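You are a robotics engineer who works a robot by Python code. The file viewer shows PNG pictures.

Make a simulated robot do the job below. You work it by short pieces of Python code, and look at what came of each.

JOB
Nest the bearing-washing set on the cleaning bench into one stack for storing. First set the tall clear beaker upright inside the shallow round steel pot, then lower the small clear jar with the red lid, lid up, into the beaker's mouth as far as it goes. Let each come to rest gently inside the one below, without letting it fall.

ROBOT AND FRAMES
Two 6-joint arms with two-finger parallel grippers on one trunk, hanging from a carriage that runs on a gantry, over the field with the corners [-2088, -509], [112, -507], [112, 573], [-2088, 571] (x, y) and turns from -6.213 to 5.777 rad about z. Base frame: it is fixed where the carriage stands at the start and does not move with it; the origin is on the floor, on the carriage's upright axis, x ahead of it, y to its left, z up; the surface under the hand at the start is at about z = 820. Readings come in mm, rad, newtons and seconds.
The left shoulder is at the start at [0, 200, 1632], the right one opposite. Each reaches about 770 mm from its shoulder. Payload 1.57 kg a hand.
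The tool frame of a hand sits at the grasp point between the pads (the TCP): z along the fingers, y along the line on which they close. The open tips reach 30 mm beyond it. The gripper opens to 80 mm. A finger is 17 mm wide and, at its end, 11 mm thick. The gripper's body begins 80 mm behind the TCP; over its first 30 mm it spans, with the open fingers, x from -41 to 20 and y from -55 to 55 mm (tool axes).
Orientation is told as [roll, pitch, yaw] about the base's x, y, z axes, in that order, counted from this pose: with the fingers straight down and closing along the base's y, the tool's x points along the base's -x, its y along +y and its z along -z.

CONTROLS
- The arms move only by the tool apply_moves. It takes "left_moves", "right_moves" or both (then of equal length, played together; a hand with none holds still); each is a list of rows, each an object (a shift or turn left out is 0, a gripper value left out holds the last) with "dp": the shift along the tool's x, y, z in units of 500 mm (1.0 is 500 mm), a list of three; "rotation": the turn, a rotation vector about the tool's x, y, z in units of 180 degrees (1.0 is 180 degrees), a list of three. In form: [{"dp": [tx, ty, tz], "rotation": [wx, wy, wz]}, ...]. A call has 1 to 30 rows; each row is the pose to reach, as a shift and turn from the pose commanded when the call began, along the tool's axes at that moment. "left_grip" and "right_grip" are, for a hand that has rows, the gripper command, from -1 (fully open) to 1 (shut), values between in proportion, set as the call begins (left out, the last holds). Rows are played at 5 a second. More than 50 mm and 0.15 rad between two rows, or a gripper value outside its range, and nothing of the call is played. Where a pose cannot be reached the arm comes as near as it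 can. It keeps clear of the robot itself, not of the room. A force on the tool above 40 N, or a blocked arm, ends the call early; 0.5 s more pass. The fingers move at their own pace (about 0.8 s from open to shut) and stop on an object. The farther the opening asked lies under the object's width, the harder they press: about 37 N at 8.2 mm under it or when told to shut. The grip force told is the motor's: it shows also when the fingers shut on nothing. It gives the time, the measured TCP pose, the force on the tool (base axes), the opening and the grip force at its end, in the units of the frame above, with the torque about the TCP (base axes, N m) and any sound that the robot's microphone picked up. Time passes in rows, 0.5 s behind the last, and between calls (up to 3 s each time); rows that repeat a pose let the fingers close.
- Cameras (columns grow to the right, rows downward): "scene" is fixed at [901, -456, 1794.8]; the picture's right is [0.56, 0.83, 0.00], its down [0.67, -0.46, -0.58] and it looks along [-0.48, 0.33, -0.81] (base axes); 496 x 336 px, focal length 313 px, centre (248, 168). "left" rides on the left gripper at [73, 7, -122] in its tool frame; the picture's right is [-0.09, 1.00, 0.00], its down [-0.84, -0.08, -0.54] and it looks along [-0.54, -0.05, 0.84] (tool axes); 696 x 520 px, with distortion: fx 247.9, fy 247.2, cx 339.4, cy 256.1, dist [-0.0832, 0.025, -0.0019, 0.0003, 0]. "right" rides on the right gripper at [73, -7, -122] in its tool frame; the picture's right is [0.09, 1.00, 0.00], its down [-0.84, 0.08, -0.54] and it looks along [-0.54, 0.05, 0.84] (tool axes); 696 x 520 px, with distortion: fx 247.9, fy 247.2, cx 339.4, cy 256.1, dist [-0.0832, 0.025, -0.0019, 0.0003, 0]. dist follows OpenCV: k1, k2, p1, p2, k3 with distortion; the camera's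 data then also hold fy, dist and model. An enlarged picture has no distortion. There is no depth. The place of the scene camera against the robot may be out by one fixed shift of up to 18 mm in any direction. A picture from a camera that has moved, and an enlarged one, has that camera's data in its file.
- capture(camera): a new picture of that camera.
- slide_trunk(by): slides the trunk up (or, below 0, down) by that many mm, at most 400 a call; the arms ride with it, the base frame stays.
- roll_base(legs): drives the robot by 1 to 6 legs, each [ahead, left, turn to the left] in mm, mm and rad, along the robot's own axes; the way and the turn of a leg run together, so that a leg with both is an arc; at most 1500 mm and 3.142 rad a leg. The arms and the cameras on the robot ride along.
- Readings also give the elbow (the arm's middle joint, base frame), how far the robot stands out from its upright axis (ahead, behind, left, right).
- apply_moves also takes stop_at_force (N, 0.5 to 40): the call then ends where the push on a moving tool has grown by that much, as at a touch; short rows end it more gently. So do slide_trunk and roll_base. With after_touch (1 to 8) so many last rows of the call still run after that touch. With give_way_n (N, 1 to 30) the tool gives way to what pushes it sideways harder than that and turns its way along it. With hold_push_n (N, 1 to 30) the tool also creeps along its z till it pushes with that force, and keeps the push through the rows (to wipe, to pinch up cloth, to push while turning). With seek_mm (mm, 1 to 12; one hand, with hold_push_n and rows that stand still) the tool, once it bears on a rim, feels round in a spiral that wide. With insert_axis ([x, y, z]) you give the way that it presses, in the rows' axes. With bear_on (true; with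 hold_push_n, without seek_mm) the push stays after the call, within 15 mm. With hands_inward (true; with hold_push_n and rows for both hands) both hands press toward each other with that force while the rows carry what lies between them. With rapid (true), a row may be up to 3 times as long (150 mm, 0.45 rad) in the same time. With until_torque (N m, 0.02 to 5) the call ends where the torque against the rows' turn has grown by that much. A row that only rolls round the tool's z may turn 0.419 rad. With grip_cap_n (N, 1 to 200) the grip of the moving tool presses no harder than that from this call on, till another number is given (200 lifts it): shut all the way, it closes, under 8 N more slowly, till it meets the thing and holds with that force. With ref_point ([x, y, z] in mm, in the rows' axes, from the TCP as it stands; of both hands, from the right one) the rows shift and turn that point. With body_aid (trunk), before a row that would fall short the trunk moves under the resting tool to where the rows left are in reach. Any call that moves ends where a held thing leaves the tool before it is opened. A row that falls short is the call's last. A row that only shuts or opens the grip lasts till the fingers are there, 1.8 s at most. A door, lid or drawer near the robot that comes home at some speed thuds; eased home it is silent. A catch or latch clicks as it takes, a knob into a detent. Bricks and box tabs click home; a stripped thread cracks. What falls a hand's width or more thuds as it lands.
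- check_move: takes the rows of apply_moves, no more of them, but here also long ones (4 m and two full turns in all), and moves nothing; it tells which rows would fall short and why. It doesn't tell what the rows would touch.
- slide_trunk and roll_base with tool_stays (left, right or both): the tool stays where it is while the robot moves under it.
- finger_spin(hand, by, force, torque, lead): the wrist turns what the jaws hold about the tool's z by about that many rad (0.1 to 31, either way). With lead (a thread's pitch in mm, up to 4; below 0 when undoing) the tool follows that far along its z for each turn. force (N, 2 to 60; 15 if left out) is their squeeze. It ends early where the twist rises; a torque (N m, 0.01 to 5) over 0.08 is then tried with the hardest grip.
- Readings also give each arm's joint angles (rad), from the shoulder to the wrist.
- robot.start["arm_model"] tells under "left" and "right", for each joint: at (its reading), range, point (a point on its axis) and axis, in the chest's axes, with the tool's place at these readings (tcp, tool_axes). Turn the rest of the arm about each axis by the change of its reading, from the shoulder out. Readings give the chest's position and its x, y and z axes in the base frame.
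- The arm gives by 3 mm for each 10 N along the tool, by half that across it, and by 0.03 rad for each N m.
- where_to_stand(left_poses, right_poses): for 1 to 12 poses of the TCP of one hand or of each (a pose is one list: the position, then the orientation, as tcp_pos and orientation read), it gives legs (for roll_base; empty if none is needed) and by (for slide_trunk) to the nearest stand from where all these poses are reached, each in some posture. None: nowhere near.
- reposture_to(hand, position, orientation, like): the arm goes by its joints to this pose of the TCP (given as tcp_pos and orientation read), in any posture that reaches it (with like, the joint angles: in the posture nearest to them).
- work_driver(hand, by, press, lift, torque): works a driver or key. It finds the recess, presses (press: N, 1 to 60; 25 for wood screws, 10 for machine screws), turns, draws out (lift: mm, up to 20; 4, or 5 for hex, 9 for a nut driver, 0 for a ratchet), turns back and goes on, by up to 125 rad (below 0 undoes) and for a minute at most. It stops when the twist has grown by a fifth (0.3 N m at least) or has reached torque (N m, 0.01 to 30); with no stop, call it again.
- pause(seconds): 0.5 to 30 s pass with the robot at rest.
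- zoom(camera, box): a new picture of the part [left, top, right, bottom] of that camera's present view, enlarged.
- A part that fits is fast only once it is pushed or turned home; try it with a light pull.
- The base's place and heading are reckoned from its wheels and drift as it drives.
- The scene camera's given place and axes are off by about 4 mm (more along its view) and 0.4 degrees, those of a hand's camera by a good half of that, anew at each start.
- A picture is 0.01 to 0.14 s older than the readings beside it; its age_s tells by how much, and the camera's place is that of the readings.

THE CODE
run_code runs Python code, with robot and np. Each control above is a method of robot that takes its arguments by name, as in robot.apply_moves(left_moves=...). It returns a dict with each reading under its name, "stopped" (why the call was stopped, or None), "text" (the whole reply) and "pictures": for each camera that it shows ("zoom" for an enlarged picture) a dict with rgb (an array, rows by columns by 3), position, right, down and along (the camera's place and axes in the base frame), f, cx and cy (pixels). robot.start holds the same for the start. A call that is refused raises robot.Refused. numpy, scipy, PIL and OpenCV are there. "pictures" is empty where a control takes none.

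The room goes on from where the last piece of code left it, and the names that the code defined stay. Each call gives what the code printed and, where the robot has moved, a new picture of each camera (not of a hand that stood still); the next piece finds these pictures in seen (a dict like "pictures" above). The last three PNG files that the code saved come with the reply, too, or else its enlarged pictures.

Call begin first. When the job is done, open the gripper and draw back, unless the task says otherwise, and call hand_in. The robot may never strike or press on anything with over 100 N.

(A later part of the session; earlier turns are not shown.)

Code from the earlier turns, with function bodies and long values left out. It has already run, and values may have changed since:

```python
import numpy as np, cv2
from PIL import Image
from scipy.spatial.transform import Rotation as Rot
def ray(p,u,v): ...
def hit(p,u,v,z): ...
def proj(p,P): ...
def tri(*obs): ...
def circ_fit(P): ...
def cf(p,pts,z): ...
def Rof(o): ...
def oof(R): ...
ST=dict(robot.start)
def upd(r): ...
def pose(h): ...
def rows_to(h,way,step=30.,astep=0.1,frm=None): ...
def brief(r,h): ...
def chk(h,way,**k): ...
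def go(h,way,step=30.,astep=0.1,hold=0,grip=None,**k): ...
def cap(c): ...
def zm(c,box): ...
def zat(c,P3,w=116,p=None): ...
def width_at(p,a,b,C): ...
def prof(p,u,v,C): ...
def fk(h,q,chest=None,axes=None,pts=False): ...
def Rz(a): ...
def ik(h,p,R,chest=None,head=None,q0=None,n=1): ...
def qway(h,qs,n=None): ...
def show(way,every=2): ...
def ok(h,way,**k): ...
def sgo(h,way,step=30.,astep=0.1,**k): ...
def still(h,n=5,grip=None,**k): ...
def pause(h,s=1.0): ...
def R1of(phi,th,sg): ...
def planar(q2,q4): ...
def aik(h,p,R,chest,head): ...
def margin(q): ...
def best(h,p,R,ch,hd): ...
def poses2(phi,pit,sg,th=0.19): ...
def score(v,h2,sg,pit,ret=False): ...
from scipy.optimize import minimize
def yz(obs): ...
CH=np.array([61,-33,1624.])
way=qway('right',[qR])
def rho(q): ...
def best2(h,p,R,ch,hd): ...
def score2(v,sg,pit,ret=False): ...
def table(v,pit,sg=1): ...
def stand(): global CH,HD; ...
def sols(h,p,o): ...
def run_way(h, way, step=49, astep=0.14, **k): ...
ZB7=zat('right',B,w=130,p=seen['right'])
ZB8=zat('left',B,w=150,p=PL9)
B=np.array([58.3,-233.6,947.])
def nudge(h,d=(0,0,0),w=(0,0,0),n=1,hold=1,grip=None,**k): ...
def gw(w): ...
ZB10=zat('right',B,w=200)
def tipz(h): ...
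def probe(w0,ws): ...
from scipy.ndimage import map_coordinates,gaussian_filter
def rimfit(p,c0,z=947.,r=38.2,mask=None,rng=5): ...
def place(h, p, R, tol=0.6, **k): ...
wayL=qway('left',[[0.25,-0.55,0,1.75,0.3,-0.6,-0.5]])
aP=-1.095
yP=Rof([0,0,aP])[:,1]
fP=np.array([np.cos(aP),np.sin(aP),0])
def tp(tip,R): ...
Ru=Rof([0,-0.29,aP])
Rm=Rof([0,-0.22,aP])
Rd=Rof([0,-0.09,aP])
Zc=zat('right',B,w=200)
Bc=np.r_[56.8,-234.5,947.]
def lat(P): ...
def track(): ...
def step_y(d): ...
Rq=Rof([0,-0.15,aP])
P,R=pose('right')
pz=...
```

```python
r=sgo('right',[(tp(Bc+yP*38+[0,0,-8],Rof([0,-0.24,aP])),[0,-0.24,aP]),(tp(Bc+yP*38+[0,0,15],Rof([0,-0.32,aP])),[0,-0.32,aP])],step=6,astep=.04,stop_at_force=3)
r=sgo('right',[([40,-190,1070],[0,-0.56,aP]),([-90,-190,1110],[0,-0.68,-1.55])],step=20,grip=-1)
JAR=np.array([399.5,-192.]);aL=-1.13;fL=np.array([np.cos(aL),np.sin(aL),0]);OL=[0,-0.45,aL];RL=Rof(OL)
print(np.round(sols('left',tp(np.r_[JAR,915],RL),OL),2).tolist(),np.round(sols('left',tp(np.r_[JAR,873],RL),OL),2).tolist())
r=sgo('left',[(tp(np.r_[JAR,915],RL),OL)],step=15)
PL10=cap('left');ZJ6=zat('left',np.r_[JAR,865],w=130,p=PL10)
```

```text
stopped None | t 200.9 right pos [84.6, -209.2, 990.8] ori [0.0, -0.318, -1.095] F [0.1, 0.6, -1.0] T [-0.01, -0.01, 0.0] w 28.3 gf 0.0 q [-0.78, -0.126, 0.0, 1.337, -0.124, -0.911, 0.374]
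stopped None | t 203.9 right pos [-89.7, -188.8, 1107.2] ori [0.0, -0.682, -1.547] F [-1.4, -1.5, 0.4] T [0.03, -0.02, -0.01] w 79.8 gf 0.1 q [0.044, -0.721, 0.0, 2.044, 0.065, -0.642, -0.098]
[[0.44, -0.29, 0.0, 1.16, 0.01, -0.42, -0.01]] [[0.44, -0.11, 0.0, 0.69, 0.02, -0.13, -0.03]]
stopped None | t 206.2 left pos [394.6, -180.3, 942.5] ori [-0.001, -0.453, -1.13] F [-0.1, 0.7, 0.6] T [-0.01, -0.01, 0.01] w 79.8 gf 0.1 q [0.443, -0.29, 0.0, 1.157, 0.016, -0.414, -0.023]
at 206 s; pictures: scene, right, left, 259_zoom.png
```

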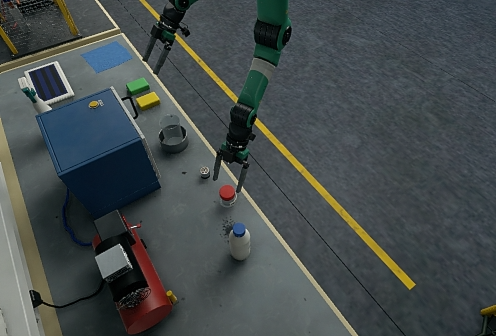

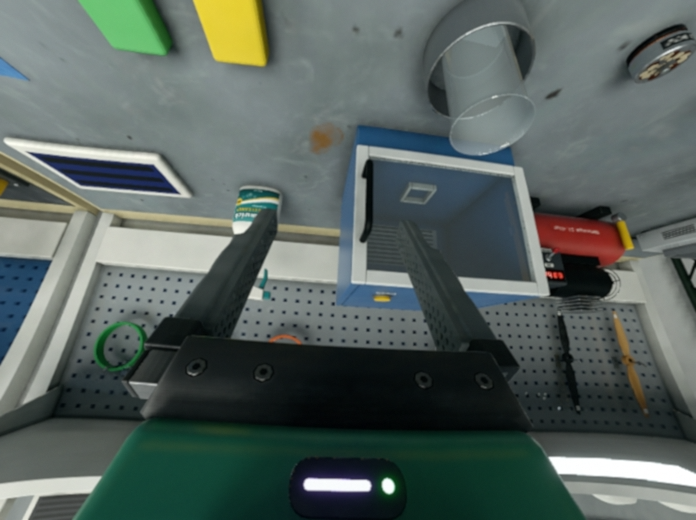

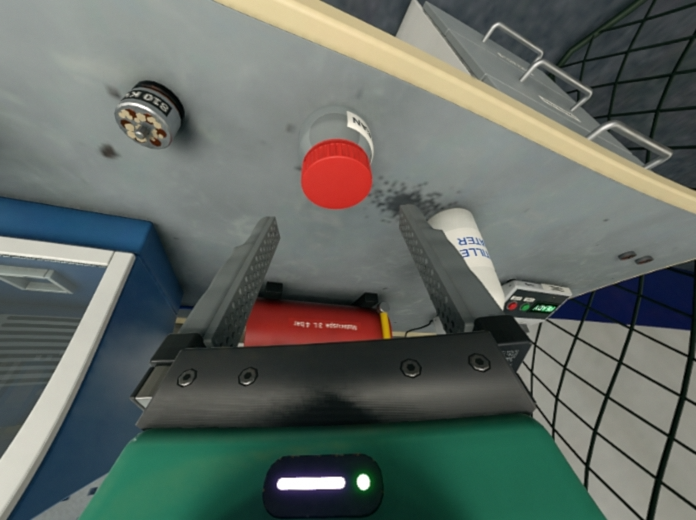

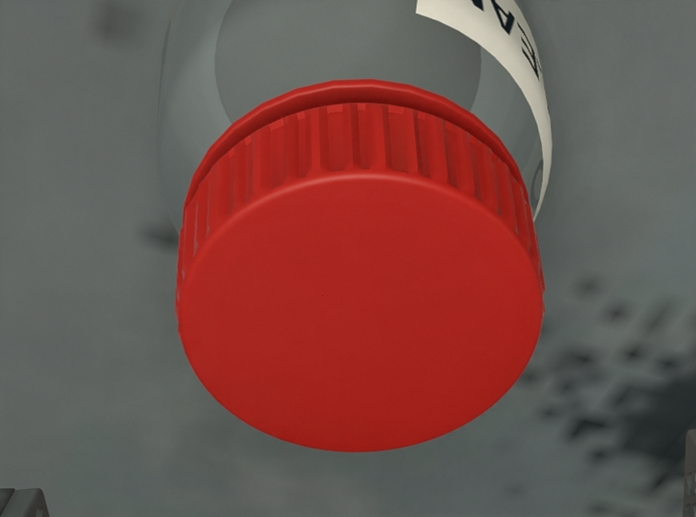

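```python
l6=[(180,315),(195,255),(240,207),(300,179),(360,171),(420,179),(480,208),(525,258),(541,318),(525,375),(480,418),(420,444),(358,452),(295,443),(235,416),(195,370)]
for zz in(875,877,879): print(zz,cf(ZJ6,l6,zz))
JAR=cf(ZJ6,l6,877.3)[0]
def corner(R): return R@np.array([8.5,0,30.])
target=np.r_[JAR,877.3-7.5]-fL*3.0-corner(RL)
r=place('left',target,RL,step=4,stop_at_force=3)
P,R=pose('left');print('corner',P+corner(R),'rel',(P+corner(R))[:2]-JAR)
ZJ7=zm('left',[250,150,430,290])
```

```text
875 (array([ 402.2, -194.9]), np.float64(27.031480723789933), np.float64(0.32965922551803456))
877 (array([ 401.5, -193.2]), np.float64(26.65965843047937), np.float64(0.3251247107239492))
879 (array([ 400.8, -191.5]), np.float64(26.28783613716828), np.float64(0.32059019592987115))
stopped None | t 209.0 left pos [397.5, -185.8, 900.7] ori [0.001, -0.453, -1.132] F [0.3, -0.4, -0.3] T [0.0, 0.01, 0.02] w 79.8 gf 0.1 q [0.454, -0.089, 0.0, 0.675, 0.075, -0.133, -0.094]
corner [ 399.9 -190.8  870. ] rel [-1.6  2.2]
at 209 s; pictures: scene, left, 263_zoom.png
```

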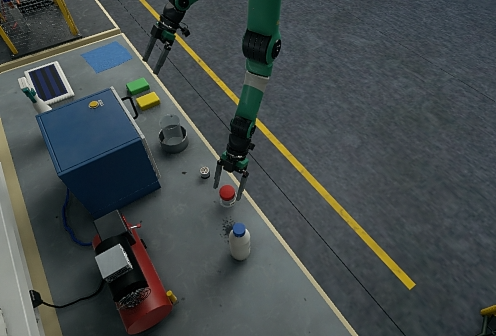

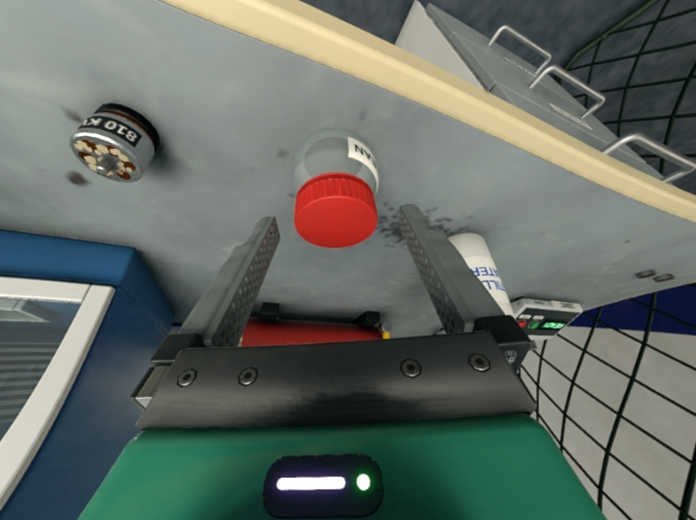

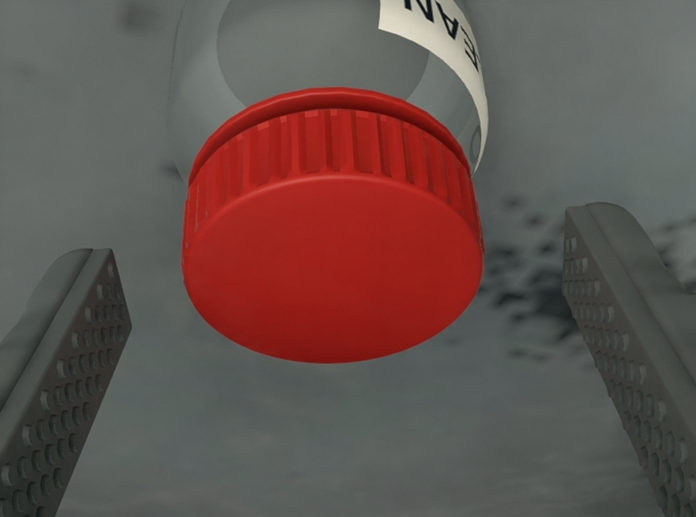

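```python
l7=[(182,268),(200,228),(245,192),(325,173),(400,181),(460,212),(484,262),(465,310),(410,349),(330,363),(250,349),(200,313)]
for zz in(875,877,879): print(zz,cf(ZJ7,l7,zz))
r=still('left',8,grip=1,grip_cap_n=8)
r=still('left',4,grip=1,grip_cap_n=18)
GL=pose('left')
r=nudge('left',[0,0,15],n=4)
pause('left')
ZJ8=zm('left',[250,120,430,260])
```

```text
875 (array([ 400.7, -198. ]), np.float64(27.57079181231417), np.float64(0.1599138470918241))
877 (array([ 399.8, -195.6]), np.float64(27.038022888404434), np.float64(0.15682372444276227))
879 (array([ 398.9, -193.3]), np.float64(26.505253964501257), np.float64(0.15373360179372497))
stopped None | t 212.8 left pos [397.5, -185.9, 900.7] ori [0.001, -0.453, -1.132] F [-0.3, -1.2, -0.4] T [0.03, 0.01, 0.02] w 51.9 gf 6.8 q [0.454, -0.089, 0.0, 0.674, 0.073, -0.133, -0.093]
stopped None | t 213.7 left pos [397.5, -185.9, 900.7] ori [0.001, -0.453, -1.132] F [-0.2, -0.5, -0.5] T [-0.01, 0.02, 0.01] w 51.5 gf 17.5 q [0.454, -0.089, 0.0, 0.674, 0.075, -0.133, -0.094]
stopped None | t 215.0 left pos [398.1, -185.8, 915.4] ori [0.0, -0.452, -1.132] F [-0.3, 0.1, 0.2] T [-0.01, 0.04, -0.01] w 51.5 gf 17.6 q [0.456, -0.173, 0.0, 0.883, 0.04, -0.258, -0.059]
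pause F [-0.5, 0.4, -0.3] T [0.0, 0.0, 0.02] pos [398.2, -186.2, 915.5] w 51.5
at 216 s; pictures: scene, left, 269_zoom.png
```

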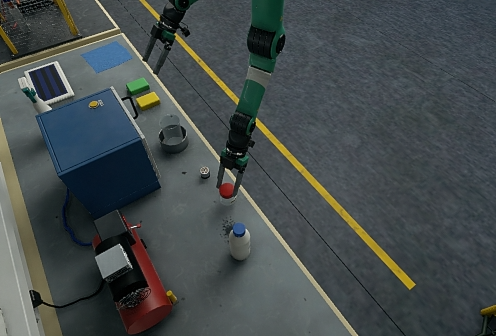

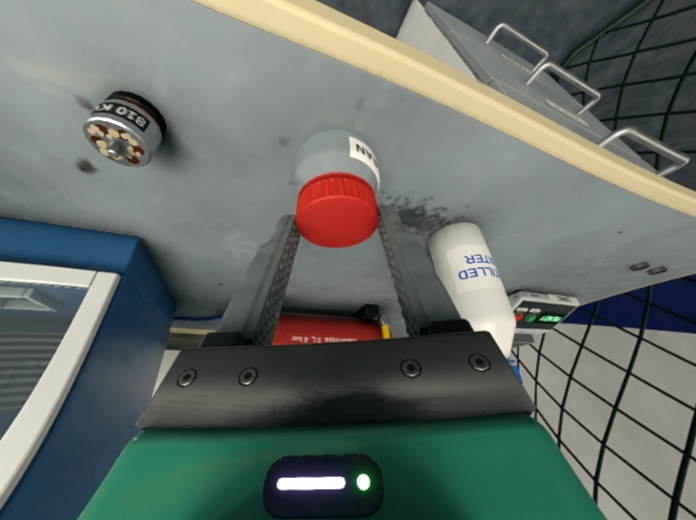

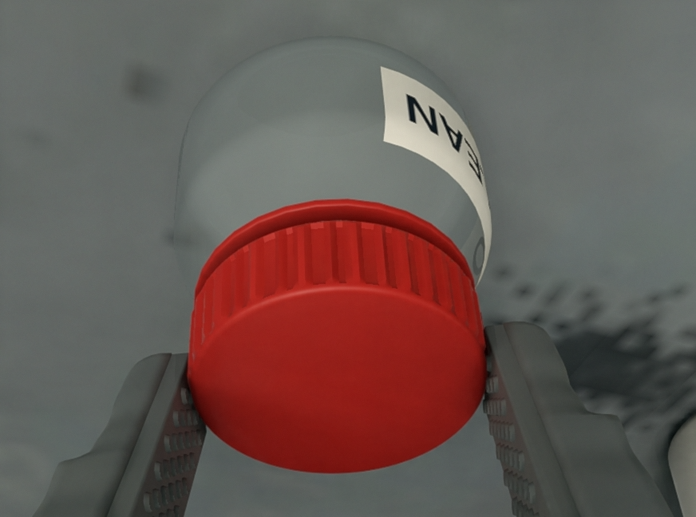

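```python
PJ,RJ=GL
JT=RJ.T@(np.r_[399.6,-194.2,878.2]-PJ);JA=RJ.T@np.array([0,0,1.]);print('lid top in tool',JT,'axis',np.round(JA,3).tolist())
print(np.round(sols('right',[-70,-170,1005],[0,-0.65,-0.75]),2).tolist())
r=sgo('right',[([-70,-170,1005],[0,-0.65,-0.75])],step=15)
aB=-2.36;RB=Rof([0,-0.452,aB])
Bc=np.r_[59.3,-233.5,947.]
def jp(top,R): return np.array(top)-R@JT
R1_=Rof([0,-0.452,aL]);R2_=Rof([0,-0.452,-1.85])
way=[(jp([395,-205,960],R1_),R1_),(jp([230,-235,1012],R2_),R2_),(jp(Bc+[0,0,58.5+10],RB),RB)]
for p,R in way: print(np.round(sols('left',p,R),2).tolist())
r=sgo('left',way,step=18)
PR11=cap('right');PL11=cap('left')
ZA=zat('right',Bc+[0,0,10],w=150,p=PR11);ZBb=zat('left',Bc+[0,0,10],w=190,p=PL11)
```

```text
lid top in tool [ 2.3 -1.6 23.9] axis [-0.438, 0.001, -0.899]
[[0.81, -0.38, 0.0, 1.44, 2.44, 1.2, -1.2]]
right hand would fall short: row 4, 5, 6, 7, 8 (row 4: joint 5 at its end (1 is at the shoulder); short by 5.0 mm and 0.035 rad; another posture of the arm reaches the last pose; with body_aid the robot looks for a place from which the rows are in reach)
Traceback (most recent call last):
  File "code61", line 4, in <module>
    r=sgo('right',[([-70,-170,1005],[0,-0.65,-0.75])],step=15)
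  File "code10", line 17, in sgo
    raise RuntimeError('not in reach')
RuntimeError: not in reach
at 216 s; pictures: scene
```

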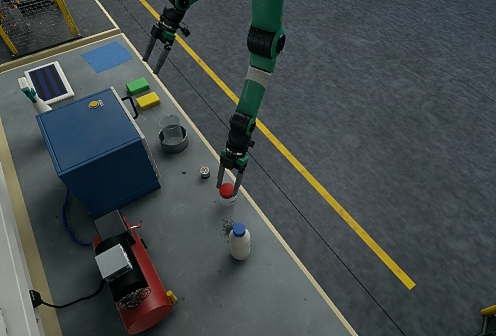

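```python
r=sgo('right',[([-55,-180,1010],[0,-0.62,-1.05])],step=15)
aB=-2.36;RB=Rof([0,-0.452,aB])
Bc=np.r_[59.3,-233.5,947.]
def jp(top,R): return np.array(top)-R@JT
R1_=Rof([0,-0.452,aL]);R2_=Rof([0,-0.452,-1.85])
way=[(jp([395,-205,960],R1_),R1_),(jp([230,-235,1012],R2_),R2_),(jp(Bc+[0,0,58.5+10],RB),RB)]
for p,R in way: print(np.round(sols('left',p,R),2).tolist())
r=sgo('left',way,step=18)
PR11=cap('right');PL11=cap('left')
ZA=zat('right',Bc+[0,0,10],w=150,p=PR11);ZBb=zat('left',Bc+[0,0,10],w=190,p=PL11)
```

```text
stopped None | t 217.8 right pos [-55.7, -181.1, 1012.8] ori [-0.002, -0.62, -1.052] F [0.0, -0.1, 0.1] T [-0.01, -0.01, 0.03] w 79.8 gf 0.2 q [0.415, -0.504, 0.0, 1.557, 0.714, -0.787, -1.377]
[[0.37, -0.35, 0.0, 1.43, -0.05, -0.62, 0.09]]
[[-0.34, -0.37, 0.0, 1.69, -0.03, -0.87, 0.07]]
[[-0.83, -0.08, 0.0, 1.46, -0.02, -0.93, 0.04]]
stopped None | t 223.1 left pos [66.1, -228.7, 1039.3] ori [-0.006, -0.448, -2.356] F [0.3, -0.6, -0.7] T [0.0, -0.01, 0.01] w 51.5 gf 17.0 q [-0.82, -0.073, 0.0, 1.459, -0.007, -0.937, 0.03]
at 223 s; pictures: scene, right, left, 279_zoom.png, 280_zoom.png
```

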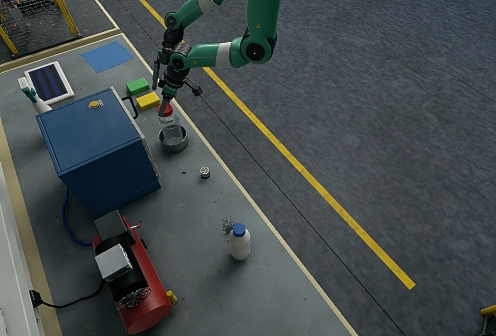

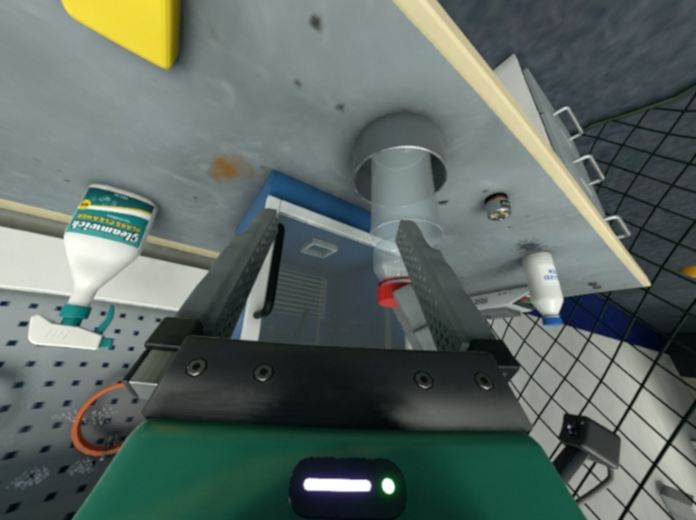

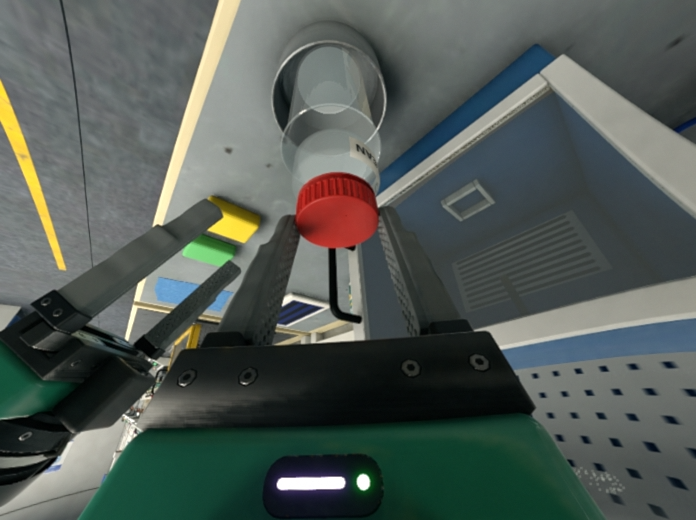

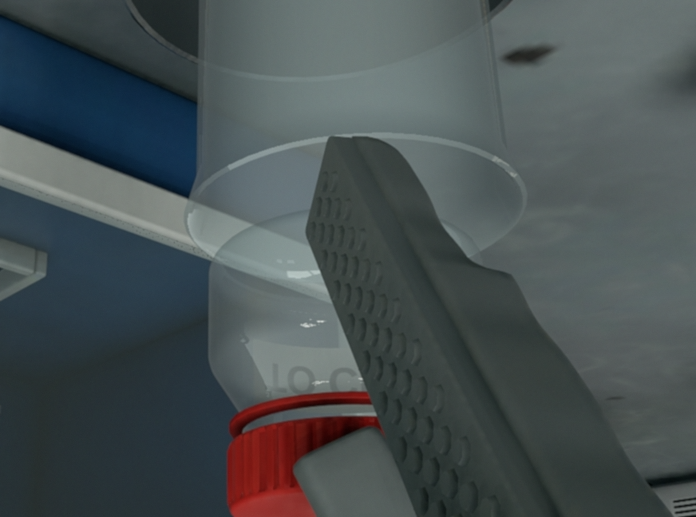

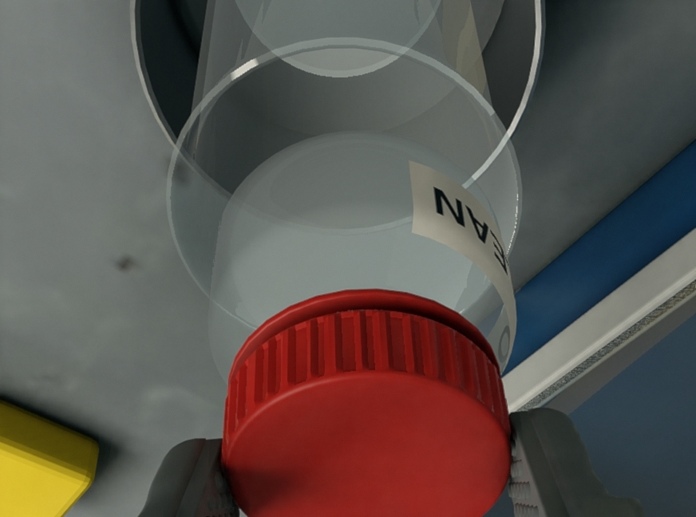

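```python
r=still('right',5,grip=0.95)
PR11=cap('right');ZA=zat('right',Bc+[0,0,10],w=150,p=PR11)
v,q=rimfit(ZBb,Bc);print('rim by left',v,q)
P,R=pose('left');top=P+R@JT;print('lid top',top,'bottom',top-58.5*(R@JA))
l8=[(222,470),(240,420),(290,385),(365,370),(440,381),(490,415),(511,460),(497,505),(235,505)]
print('lid by left',cf(ZBb,l8,top[2]))
print('body sides',[prof(ZBb,*uv,v) for uv in[(209,320),(517,310)]])
print('rim by right',rimfit(ZA,Bc))
```

```text
stopped None | t 229.0 right pos [-55.7, -180.8, 1012.8] ori [0.0, -0.618, -1.053] F [0.2, -1.0, 0.7] T [-0.01, 0.05, 0.02] w 2.5 gf 0.0 q [0.415, -0.504, 0.0, 1.559, 0.712, -0.787, -1.372]
rim by left [  62.  -229.7   38.3] 0.424309983757418
lid top [  59.  -233.6 1017. ] bottom [  58.8 -233.3  958.5]
lid by left (array([  61.5, -234.6]), np.float64(26.60430530578243), np.float64(0.2531832589619903))
body sides [(-27.0, 985.3), (34.1, 987.8)]
rim by right (array([  59.7, -230.5,   38. ]), np.float64(0.38173917809850094))
at 229 s; pictures: scene, right, 284_zoom.png
```

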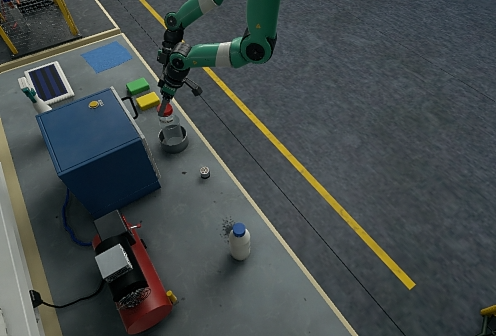

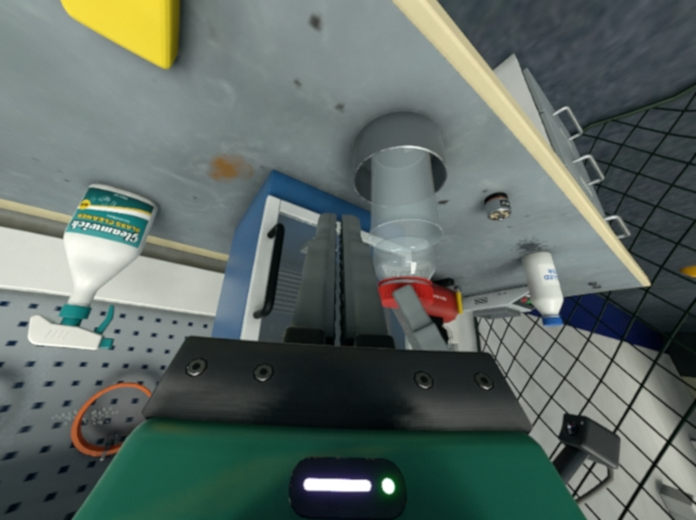

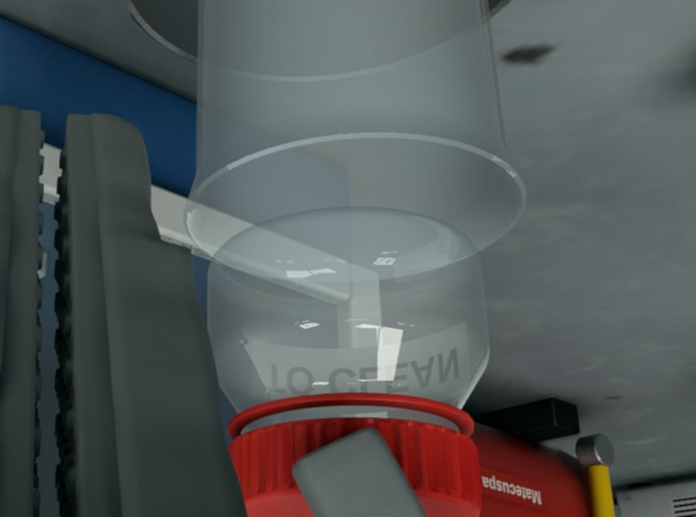

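```python
C=[60,-231]
a=[prof(ZA,*uv,C) for uv in[(185,215),(526,198),(208,280),(209,340),(483,265),(490,345)]];print(a)
offR=np.mean([x[0] for x in a[2:]])-np.mean([x[0] for x in a[:2]])
o,d=ray(ZA,350,250);nR=-np.cross(d,[0,0,1.]);nR/=np.linalg.norm(nR)
o,d=ray(ZBb,355,250);nL=-np.cross(d,[0,0,1.]);nL/=np.linalg.norm(nL)
off=np.linalg.solve(np.array([nR[:2],nL[:2]]),[offR,3.55]);print(offR,nR,nL,off)
r=nudge('left',np.r_[-off,-8],n=3)
ZA=zat('right',Bc+[0,0,10],w=150);ZBb=zat('left',Bc+[0,0,10],w=190)
```

```text
[(-38.7, 946.3), (38.9, 947.9), (-33.1, 963.0), (-32.9, 978.1), (28.6, 962.4), (28.4, 981.4)]
-2.349999999999998 [ 0.7  0.8 -0. ] [ 0.7 -0.8 -0. ] [ 0.9 -3.9]
stopped None | t 230.2 left pos [65.8, -224.6, 1030.7] ori [-0.007, -0.451, -2.354] F [-0.1, 0.0, -0.8] T [-0.01, 0.01, 0.02] w 51.5 gf 17.2 q [-0.834, -0.073, 0.0, 1.421, -0.016, -0.899, 0.049]
at 230 s; pictures: scene, left, 288_zoom.png, 290_zoom.png
```

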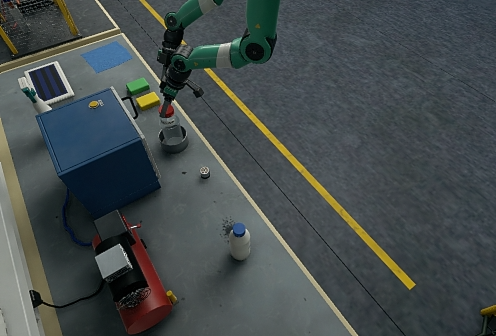

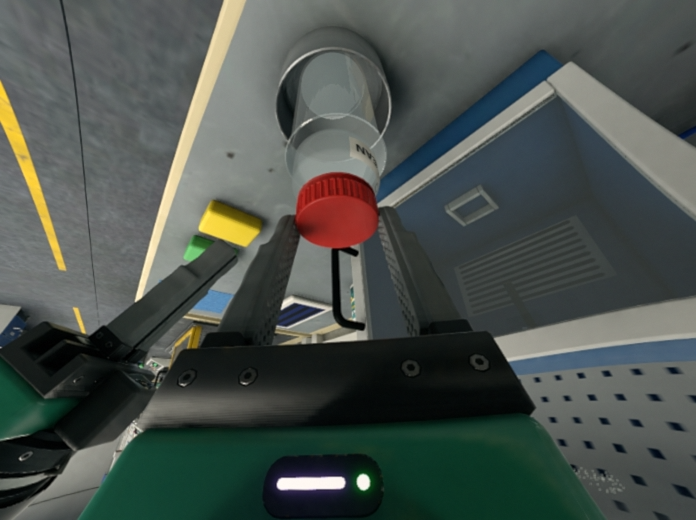

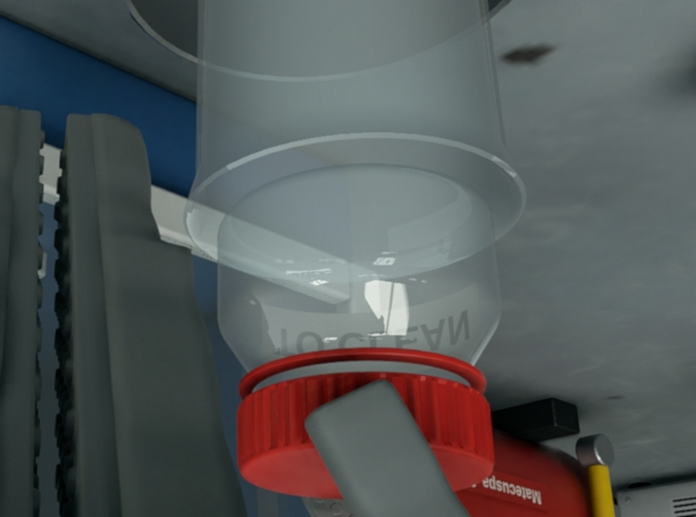

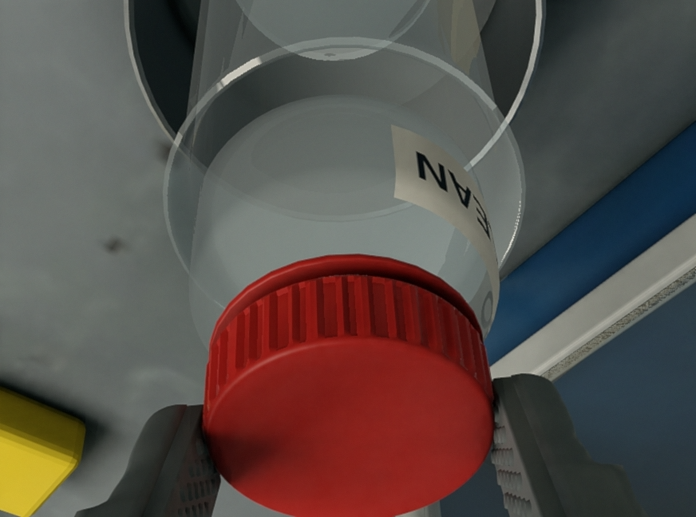

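```python
r=nudge('left',[0,0,-25],n=14,stop_at_force=2.5)
if not r['stopped']: r=nudge('left',[0,0,-25],n=20,stop_at_force=2.5)
pause('left',1.5)
P,R=pose('left');print('lid top',P+R@JT,'corner',P+corner(R))
ZA=zat('right',Bc+[0,0,-10],w=150);ZBb=zat('left',Bc+[0,0,-10],w=220)
```

```text
stopped None | t 233.4 left pos [65.7, -226.0, 1005.1] ori [-0.007, -0.451, -2.354] F [1.1, -0.5, -0.8] T [-0.04, -0.03, 0.01] w 51.5 gf 17.4 q [-0.836, -0.035, 0.0, 1.265, -0.017, -0.782, 0.051]
stopped None | t 237.8 left pos [65.9, -225.0, 980.5] ori [-0.007, -0.451, -2.354] F [0.2, -0.4, -0.3] T [0.0, 0.01, -0.03] w 51.5 gf 17.3 q [-0.834, 0.016, 0.0, 1.084, -0.019, -0.651, 0.054]
pause F [0.7, 0.4, -0.2] T [-0.02, 0.01, -0.01] pos [65.8, -225.0, 980.6] w 51.5
lid top [  58.6 -229.6  958.1] corner [  61.8 -228.7  949.9]
at 239 s; pictures: scene, left, 296_zoom.png, 298_zoom.png
```

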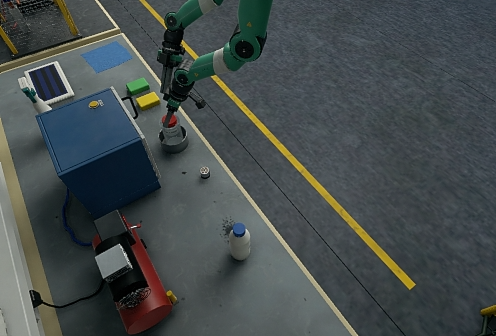

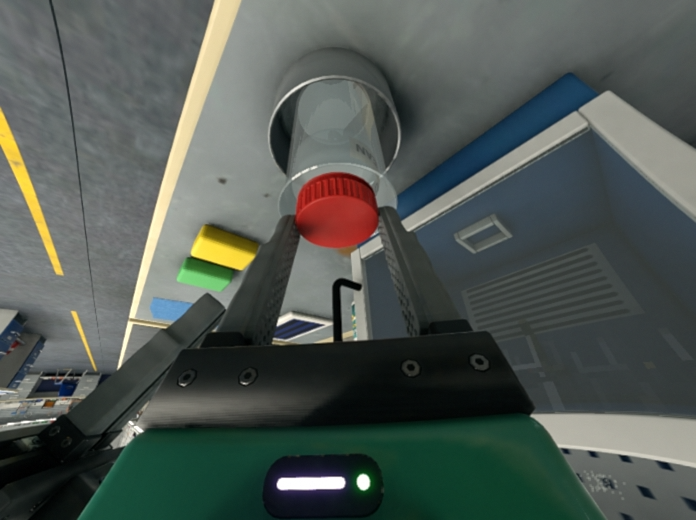

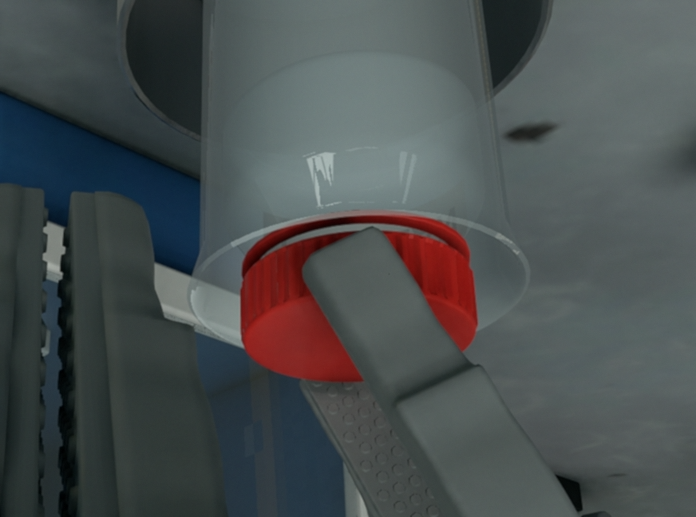

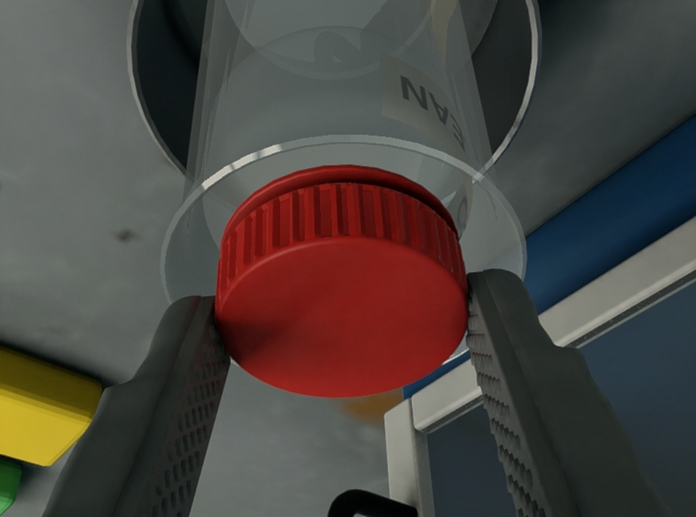

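```python
r=nudge('left',[0,0,64],n=20,stop_at_force=3)
PP=cap('left');ZPp=zat('left',[58,-232,871],w=200,p=PP)
v,q=rimfit(ZPp,[58,-232],z=871,r=54,rng=4);print('pot by left',v,q)
ZPr=zat('right',[58,-232,871],w=160);v2,q=rimfit(ZPr,[58,-232],z=871,r=54,rng=4);print('pot by right',v2,q)
PC=np.array([58.5,-232.3]);am=np.pi/4;mv=np.array([np.cos(am),np.sin(am),0]);up=np.array([0,0,1.]);tv=np.cross(up,mv)
def Rt(al): return Rot.from_rotvec(tv*al).as_matrix()
def bbase(al,x0,z0): return np.r_[PC,0]+mv*x0+up*z0-Rt(al)@mv*35
RG0=Rof([0,-1.3,am-np.pi/2]);RL0=Rof([0,-0.452,am-np.pi])
def rpose(al,x0,z0): R=Rt(al)@RG0;return bbase(al,x0,z0)+Rt(al)@up*100-R[:,2]*16,R
AL=np.radians(73);X0,Z0=-18,854
def lpose(s): R=Rt(AL)@RL0;return bbase(AL,X0,Z0)+Rt(AL)@up*s-R@JT,R
def ppose(s): R=Rof([0,-AL,am-np.pi]);return bbase(AL,X0,Z0)+Rt(AL)@up*s-R[:,2]*30,R
def allp():
    p,R=rpose(0,35,823.6)
    return [('right',p-R[:,2]*80,R),('right',p,R),('right',*rpose(.6,0,828)),('right',*rpose(AL,X0,Z0)),('left',*lpose(200)),('left',*lpose(131)),('left',*ppose(140)),('left',*ppose(62))]
for ch in([100,200,1390],[60,220,1350],[60,150,1380],[40,260,1330]):
    print(ch)
    for h,p,R in allp():
        qs=[q for q in aik(h,p,R,np.array(ch,float),-np.pi/2) if margin(q)>0]
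        print('  ',h,p,[np.round(q,2).tolist() for q in qs])
```

```text
stopped None | t 243.8 left pos [66.2, -225.4, 1045.7] ori [-0.007, -0.451, -2.354] F [-0.6, 0.9, 1.0] T [0.03, -0.02, 0.02] w 51.5 gf 16.9 q [-0.834, -0.091, 0.0, 1.503, -0.014, -0.962, 0.047]
pot by left [  59.3 -230.9   54.5] 0.6215661882313941
pot by right [  58.7 -234.1   54.8] 0.40371038164996775
[100, 200, 1390]
   right [  -6.9 -166.9  949.3] [[0.28, -0.12, 0.0, 1.51, 1.78, 1.04, -1.51]]
   right [  47.6 -221.4  927.9] [[0.02, 0.07, 0.0, 1.2, -1.49, -0.77, 1.73], [0.02, 0.07, 0.0, 1.2, 1.65, 0.77, -1.41]]
   right [  68.8 -200.2  933.8] [[-0.17, -0.07, 0.0, 1.34, -1.69, -0.45, 2.43], [-0.17, -0.07, 0.0, 1.34, 1.45, 0.45, -0.72]]
   right [  98.1 -170.8  918. ] [[-0.45, -0.07, 0.0, 1.1, 0.17, 0.47, 1.14]]
   left [ 191.9 -101.2  944.5] [[0.33, -0.13, 0.0, 1.01, -1.15, 1.33, 0.79]]
   left [ 145.2 -147.9  924.3] [[0.01, 0.12, 0.0, 0.57, -0.84, 1.25, 0.5]]
   left [ 153.5 -137.3  937.2] [[0.03, -0.23, 0.0, 1.58, 1.37, -0.79, -1.59], [0.03, -0.23, 0.0, 1.58, -1.77, 0.79, 1.55]]
   left [ 100.7 -190.1  914.4] [[-0.19, -0.01, 0.0, 1.26, 1.53, -0.56, -1.71], [-0.19, -0.01, 0.0, 1.26, -1.62, 0.56, 1.43]]
[60, 220, 1350]
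   right [  -6.9 -166.9  949.3] [[0.09, -0.11, 0.0, 1.67, -1.23, -0.9, 1.36], [0.09, -0.11, 0.0, 1.67, 1.91, 0.9, -1.78]]
   right [  47.6 -221.4  927.9] [[-0.12, 0.09, 0.0, 1.35, -1.3, -0.67, 1.43], [-0.12, 0.09, 0.0, 1.35, 1.84, 0.67, -1.71]]
   right [  68.8 -200.2  933.8] [[-0.32, -0.02, 0.0, 1.47, -1.25, -0.32, 1.92], [-0.32, -0.02, 0.0, 1.47, 1.89, 0.32, -1.22]]
   right [  98.1 -170.8  918. ] [[-0.57, -0.03, 0.0, 1.26, -0.15, 0.27, 1.43]]
   left [ 191.9 -101.2  944.5] [[0.5, -0.14, 0.0, 1.24, -1.3, 1.39, 1.06]]
   left [ 145.2 -147.9  924.3] [[0.2, 0.01, 0.0, 0.97, -1.09, 1.19, 0.84]]
   left [ 153.5 -137.3  937.2] [[0.22, -0.19, 0.0, 1.72, -1.89, 1.02, 1.71]]
   left [ 100.7 -190.1  914.4] [[-0.03, -0.01, 0.0, 1.44, 1.29, -0.76, -1.46], [-0.03, -0.01, 0.0, 1.44, -1.85, 0.76, 1.68]]
[60, 150, 1380]
   right [  -6.9 -166.9  949.3] [[0.13, -0.31, 0.0, 1.72, -1.36, -0.89, 1.57], [0.13, -0.31, 0.0, 1.72, 1.78, 0.89, -1.57]]
   right [  47.6 -221.4  927.9] [[-0.15, -0.11, 0.0, 1.45, -1.43, -0.61, 1.6], [-0.15, -0.11, 0.0, 1.45, 1.71, 0.61, -1.55]]
   right [  68.8 -200.2  933.8] [[-0.43, -0.2, 0.0, 1.51, -1.74, -0.2, 2.41], [-0.43, -0.2, 0.0, 1.51, 1.4, 0.2, -0.73]]
   right [  98.1 -170.8  918. ] [[-0.78, -0.15, 0.0, 1.24, 2.57, -0.48, -1.36], [-0.78, -0.15, 0.0, 1.24, -0.57, 0.48, 1.79]]
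   left [ 191.9 -101.2  944.5] [[0.76, -0.24, 0.0, 1.16, -1.43, 1.64, 0.93]]
   left [ 145.2 -147.9  924.3] [[0.3, -0.11, 0.0, 0.93, -1.11, 1.34, 0.72]]
   left [ 153.5 -137.3  937.2] [[0.33, -0.37, 0.0, 1.73, -1.79, 1.08, 1.48]]
   left [ 100.7 -190.1  914.4] [[-0.04, -0.2, 0.0, 1.5, 1.43, -0.72, -1.66], [-0.04, -0.2, 0.0, 1.5, -1.71, 0.72, 1.49]]
[40, 260, 1330]
   right [  -6.9 -166.9  949.3] [[0.0, 0.01, 0.0, 1.62, -1.14, -0.85, 1.23], [0.0, 0.01, 0.0, 1.62, 2.0, 0.85, -1.91]]
   right [  47.6 -221.4  927.9] [[-0.16, 0.23, 0.0, 1.25, -1.24, -0.64, 1.35], [-0.16, 0.23, 0.0, 1.25, 1.91, 0.64, -1.79]]
   right [  68.8 -200.2  933.8] [[-0.34, 0.11, 0.0, 1.39, -1.06, -0.33, 1.72], [-0.34, 0.11, 0.0, 1.39, 2.08, 0.33, -1.42]]
   right [  98.1 -170.8  918. ] [[-0.55, 0.09, 0.0, 1.21, -0.12, 0.2, 1.4]]
   left [ 191.9 -101.2  944.5] [[0.49, -0.03, 0.0, 1.23, -1.31, 1.36, 1.15]]
   left [ 145.2 -147.9  924.3] [[0.25, 0.12, 0.0, 0.94, -1.15, 1.19, 0.94]]
   left [ 153.5 -137.3  937.2] [[0.26, -0.05, 0.0, 1.67, -1.93, 1.09, 1.79]]
   left [ 100.7 -190.1  914.4] [[0.04, 0.11, 0.0, 1.38, 1.24, -0.84, -1.41], [0.04, 0.11, 0.0, 1.38, -1.9, 0.84, 1.73]]
at 244 s; pictures: scene, left, 302_zoom.png, 304_zoom.png
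```

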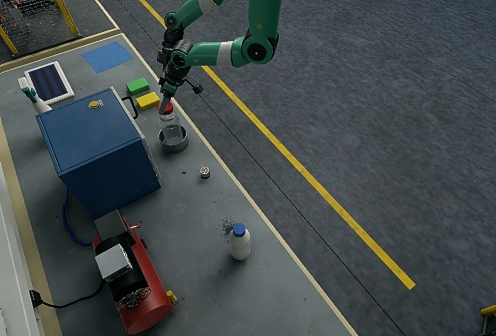

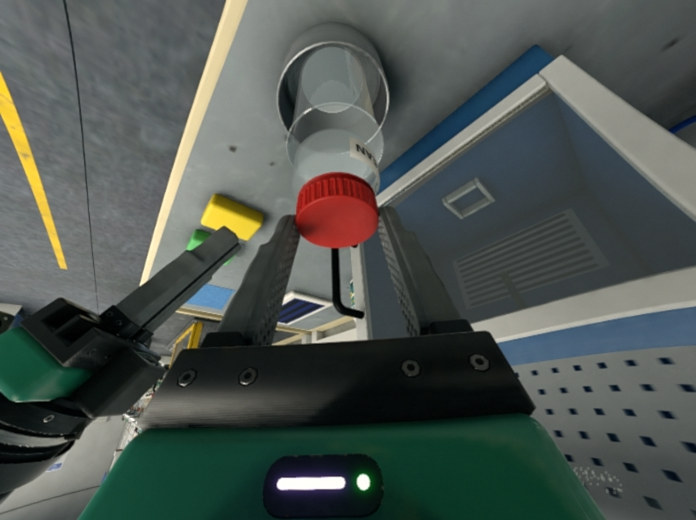

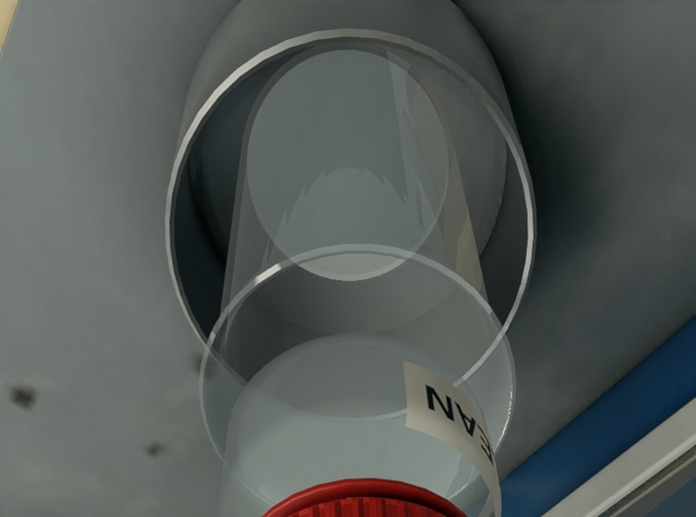

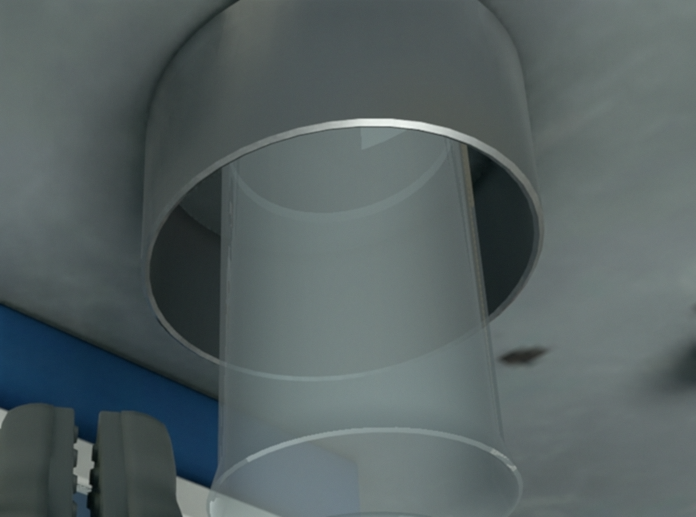

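```python
r=sgo('left',[([110,-215,1062],[0,-0.55,-2.3]),([200,-200,1100],[0,-0.7,-2.05])],step=15)
r=sgo('right',[([-75,-175,1090],[0,-0.72,-1.3])],step=20,grip=-1)
r=upd(robot.roll_base(legs=[[-190,-15,0]]));stand();print(CH,HD,ST['left_tcp_pos'],ST['right_tcp_pos'])
CF=CH.copy();CF[2]=1385
def pick(h,p,R,ch,sign5):
    return [q for q in aik(h,p,R,ch,HD) if margin(q)>0 and q[5]>0 and q[4]*sign5>0][0]
qLw=pick('left',*lpose(235),CF,-1)
p,R=rpose(0,35,823.6);qRw=pick('right',p-R[:,2]*100,R,CF,1)
print(np.round(qLw,2).tolist(),np.round(qRw,2).tolist())
show(qway('left',[qLw]),3);print();show(qway('right',[qRw]),3)
```

```text
stopped None | t 246.5 left pos [200.0, -199.2, 1098.9] ori [0.003, -0.7, -2.055] F [-0.2, 0.8, -1.1] T [0.04, 0.02, 0.03] w 51.5 gf 17.5 q [-0.527, -0.59, 0.0, 1.958, -0.042, -0.668, 0.059]
stopped None | t 247.9 right pos [-73.5, -175.1, 1090.3] ori [0.001, -0.718, -1.294] F [0.4, 0.4, 0.8] T [0.04, 0.02, 0.01] w 80.0 gf 0.0 q [0.642, -0.709, 0.0, 1.93, 0.738, -0.881, -1.295]
[  91.1  187.9 1622.1] -1.56279649745501 [184.2, -10.4, 1099.9] [-89.7, 14.2, 1087.8]
[0.63, -0.23, 0.0, 1.19, -1.36, 1.54, 0.94] [0.35, -0.21, 0.0, 1.64, 1.8, 1.1, -1.54]
[ 190.7  -31.6 1105.1] [0.04, -0.77, -2.02] cam [ 246.6   94.1 1141.3]
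[ 215.1  -82.  1127.7] [0.14, -0.99, -1.98] cam [ 255.4   54.2 1132.6]
[ 235.1 -116.  1153.9] [0.29, -1.19, -2.05] cam [ 267.1   20.3 1129.4]
[ 246.7 -135.5 1177.9] [0.59, -1.35, -2.35] cam [ 278.5   -5.9 1128.9]
[ 249.1 -142.8 1195.3] [1.27, -1.43, -3.07] cam [ 287.1  -23.4 1128.1]
[ 244.1 -140.1 1203.8] [1.95, -1.42, 2.44] cam [ 292.1  -32.  1124.9]
[ 234.7 -128.1 1203.9] [2.29, -1.4, 1.96] cam [ 294.   -31.2 1118.5]
[ 224.2 -107.2 1198.5] [2.6, -1.41, 1.49] cam [ 293.7  -20.6 1109.7]
[ 215.5  -77.6 1191.9] [3.14, -1.42, 0.79] cam [ 292.7   -0.4 1100.9]
[ 215.5  -77.6 1191.9] [3.14, -1.42, 0.79] cam [ 292.7   -0.4 1100.9]

[-106.7   -5.5 1096.8] [-0.07, -0.78, -1.3] cam [-135.7  129.1 1132.1]
[-157.2  -53.1 1126.2] [-0.27, -0.95, -1.32] cam [-160.6   88.8 1134.9]
[-209.7  -83.6 1158.4] [-0.46, -1.11, -1.34] cam [-186.    55.6 1142. ]
[-261.4  -97.  1186.8] [-0.63, -1.24, -1.41] cam [-210.1   30.4 1150.2]
[-309.   -94.9 1206.7] [-0.69, -1.34, -1.57] cam [-231.1   13.  1156.6]
[-348.4  -80.8 1214.9] [-0.52, -1.41, -1.98] cam [-246.9    2.1 1159.6]
[-376.   -58.7 1211.2] [-0.13, -1.41, -2.59] cam [-255.5   -4.3 1158.9]
[-388.7  -32.8 1197.7] [0.01, -1.33, -2.97] cam [-255.3   -7.9 1155.5]
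[-389.3  -23.9 1191.8] [0.0, -1.3, -3.03] cam [-253.    -8.8 1154.1]
at 255 s; pictures: scene, right, left
```

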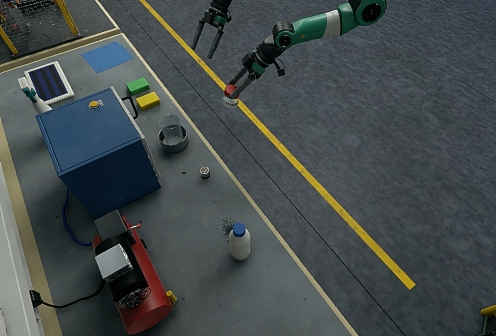

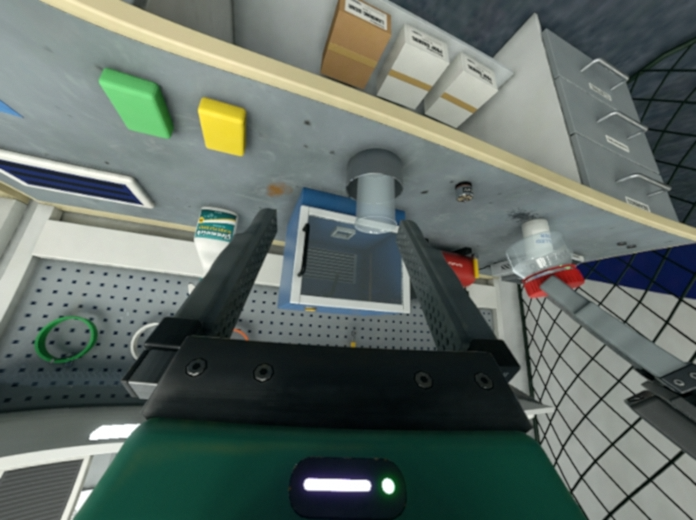

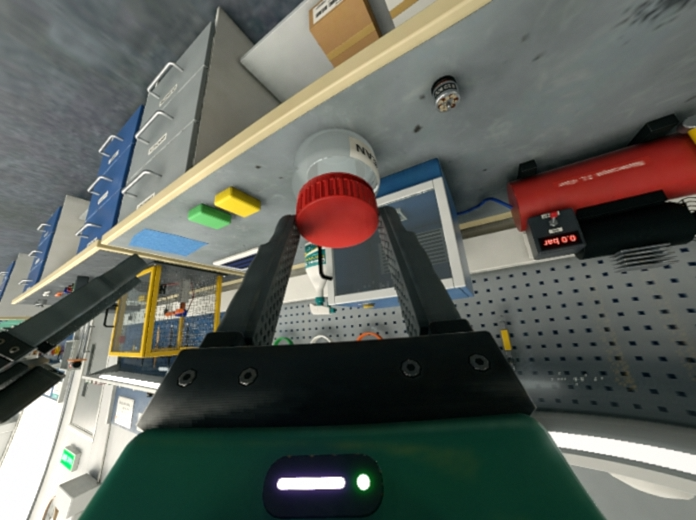

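```python
_aik=aik
def aik(h,p,R,chest,head):
    out=_aik(h,p,R,chest,head)
    if h=='right':
        for q in out: q[4]*=-1;q[6]*=-1
    return out
print(ST['right_joint angles'],np.round(sols('right',*pose('right'))[0],2).tolist())
p,R=rpose(0,35,823.6);qRw=pick('right',p-R[:,2]*100,R,CF,-1)
print(np.round(qRw,2).tolist());show(qway('right',[qRw]),4)
p,R=fk('right',qRw)
assert np.linalg.norm(p-[-20,-153,1192])<15
r=upd(robot.reposture_to(hand='right',position=list(map(float,p)),orientation=list(map(float,oof(R))),like=list(map(float,qRw))));brief(r,'right')
```

```text
[0.646, -0.709, 0.0, 1.929, 0.74, -0.881, -1.302] [0.63, -0.71, 0.0, 1.92, 0.74, -0.87, -1.3]
[0.35, -0.21, 0.0, 1.64, -1.8, 1.1, 1.54]
[-111.    11.3 1083. ] [-0.05, -0.68, -1.33] cam [-136.7  142.5 1131.2]
[-188.8   -6.8 1084.4] [-0.3, -0.67, -1.42] cam [-172.2  126.8 1130.1]
[-245.9  -39.4 1119.1] [-0.57, -0.81, -1.39] cam [-203.3   95.1 1136.5]
[-266.9  -83.1 1171.9] [-0.88, -1.02, -1.15] cam [-223.6   50.6 1150.4]
[-246.9 -128.6 1223.4] [-1.31, -1.17, -0.62] cam [-224.9    0.5 1168.1]
[-192.8 -164.6 1255.5] [-1.7, -1.23, 0.02] cam [-203.8  -43.8 1181.2]
[-121.7 -181.2 1257.3] [-1.74, -1.29, 0.39] cam [-167.7  -70.1 1181.5]
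[ -55.3 -173.9 1228.2] [-1.03, -1.39, 0.03] cam [-132.8  -71.2 1167.9]
[ -20.6 -153.4 1191.8] [-0.0, -1.3, -0.79] cam [-117.5  -56.5 1154.1]
stopped None | t 258.7 right pos [-20.1, -153.6, 1191.3] ori [0.007, -1.302, -0.79] F [0.8, -0.6, 0.3] T [-0.01, -0.02, 0.0] w 80.0 gf 0.1 q [0.346, -0.204, 0.0, 1.616, -1.792, 1.1, 1.529]
at 259 s; pictures: scene, right
```

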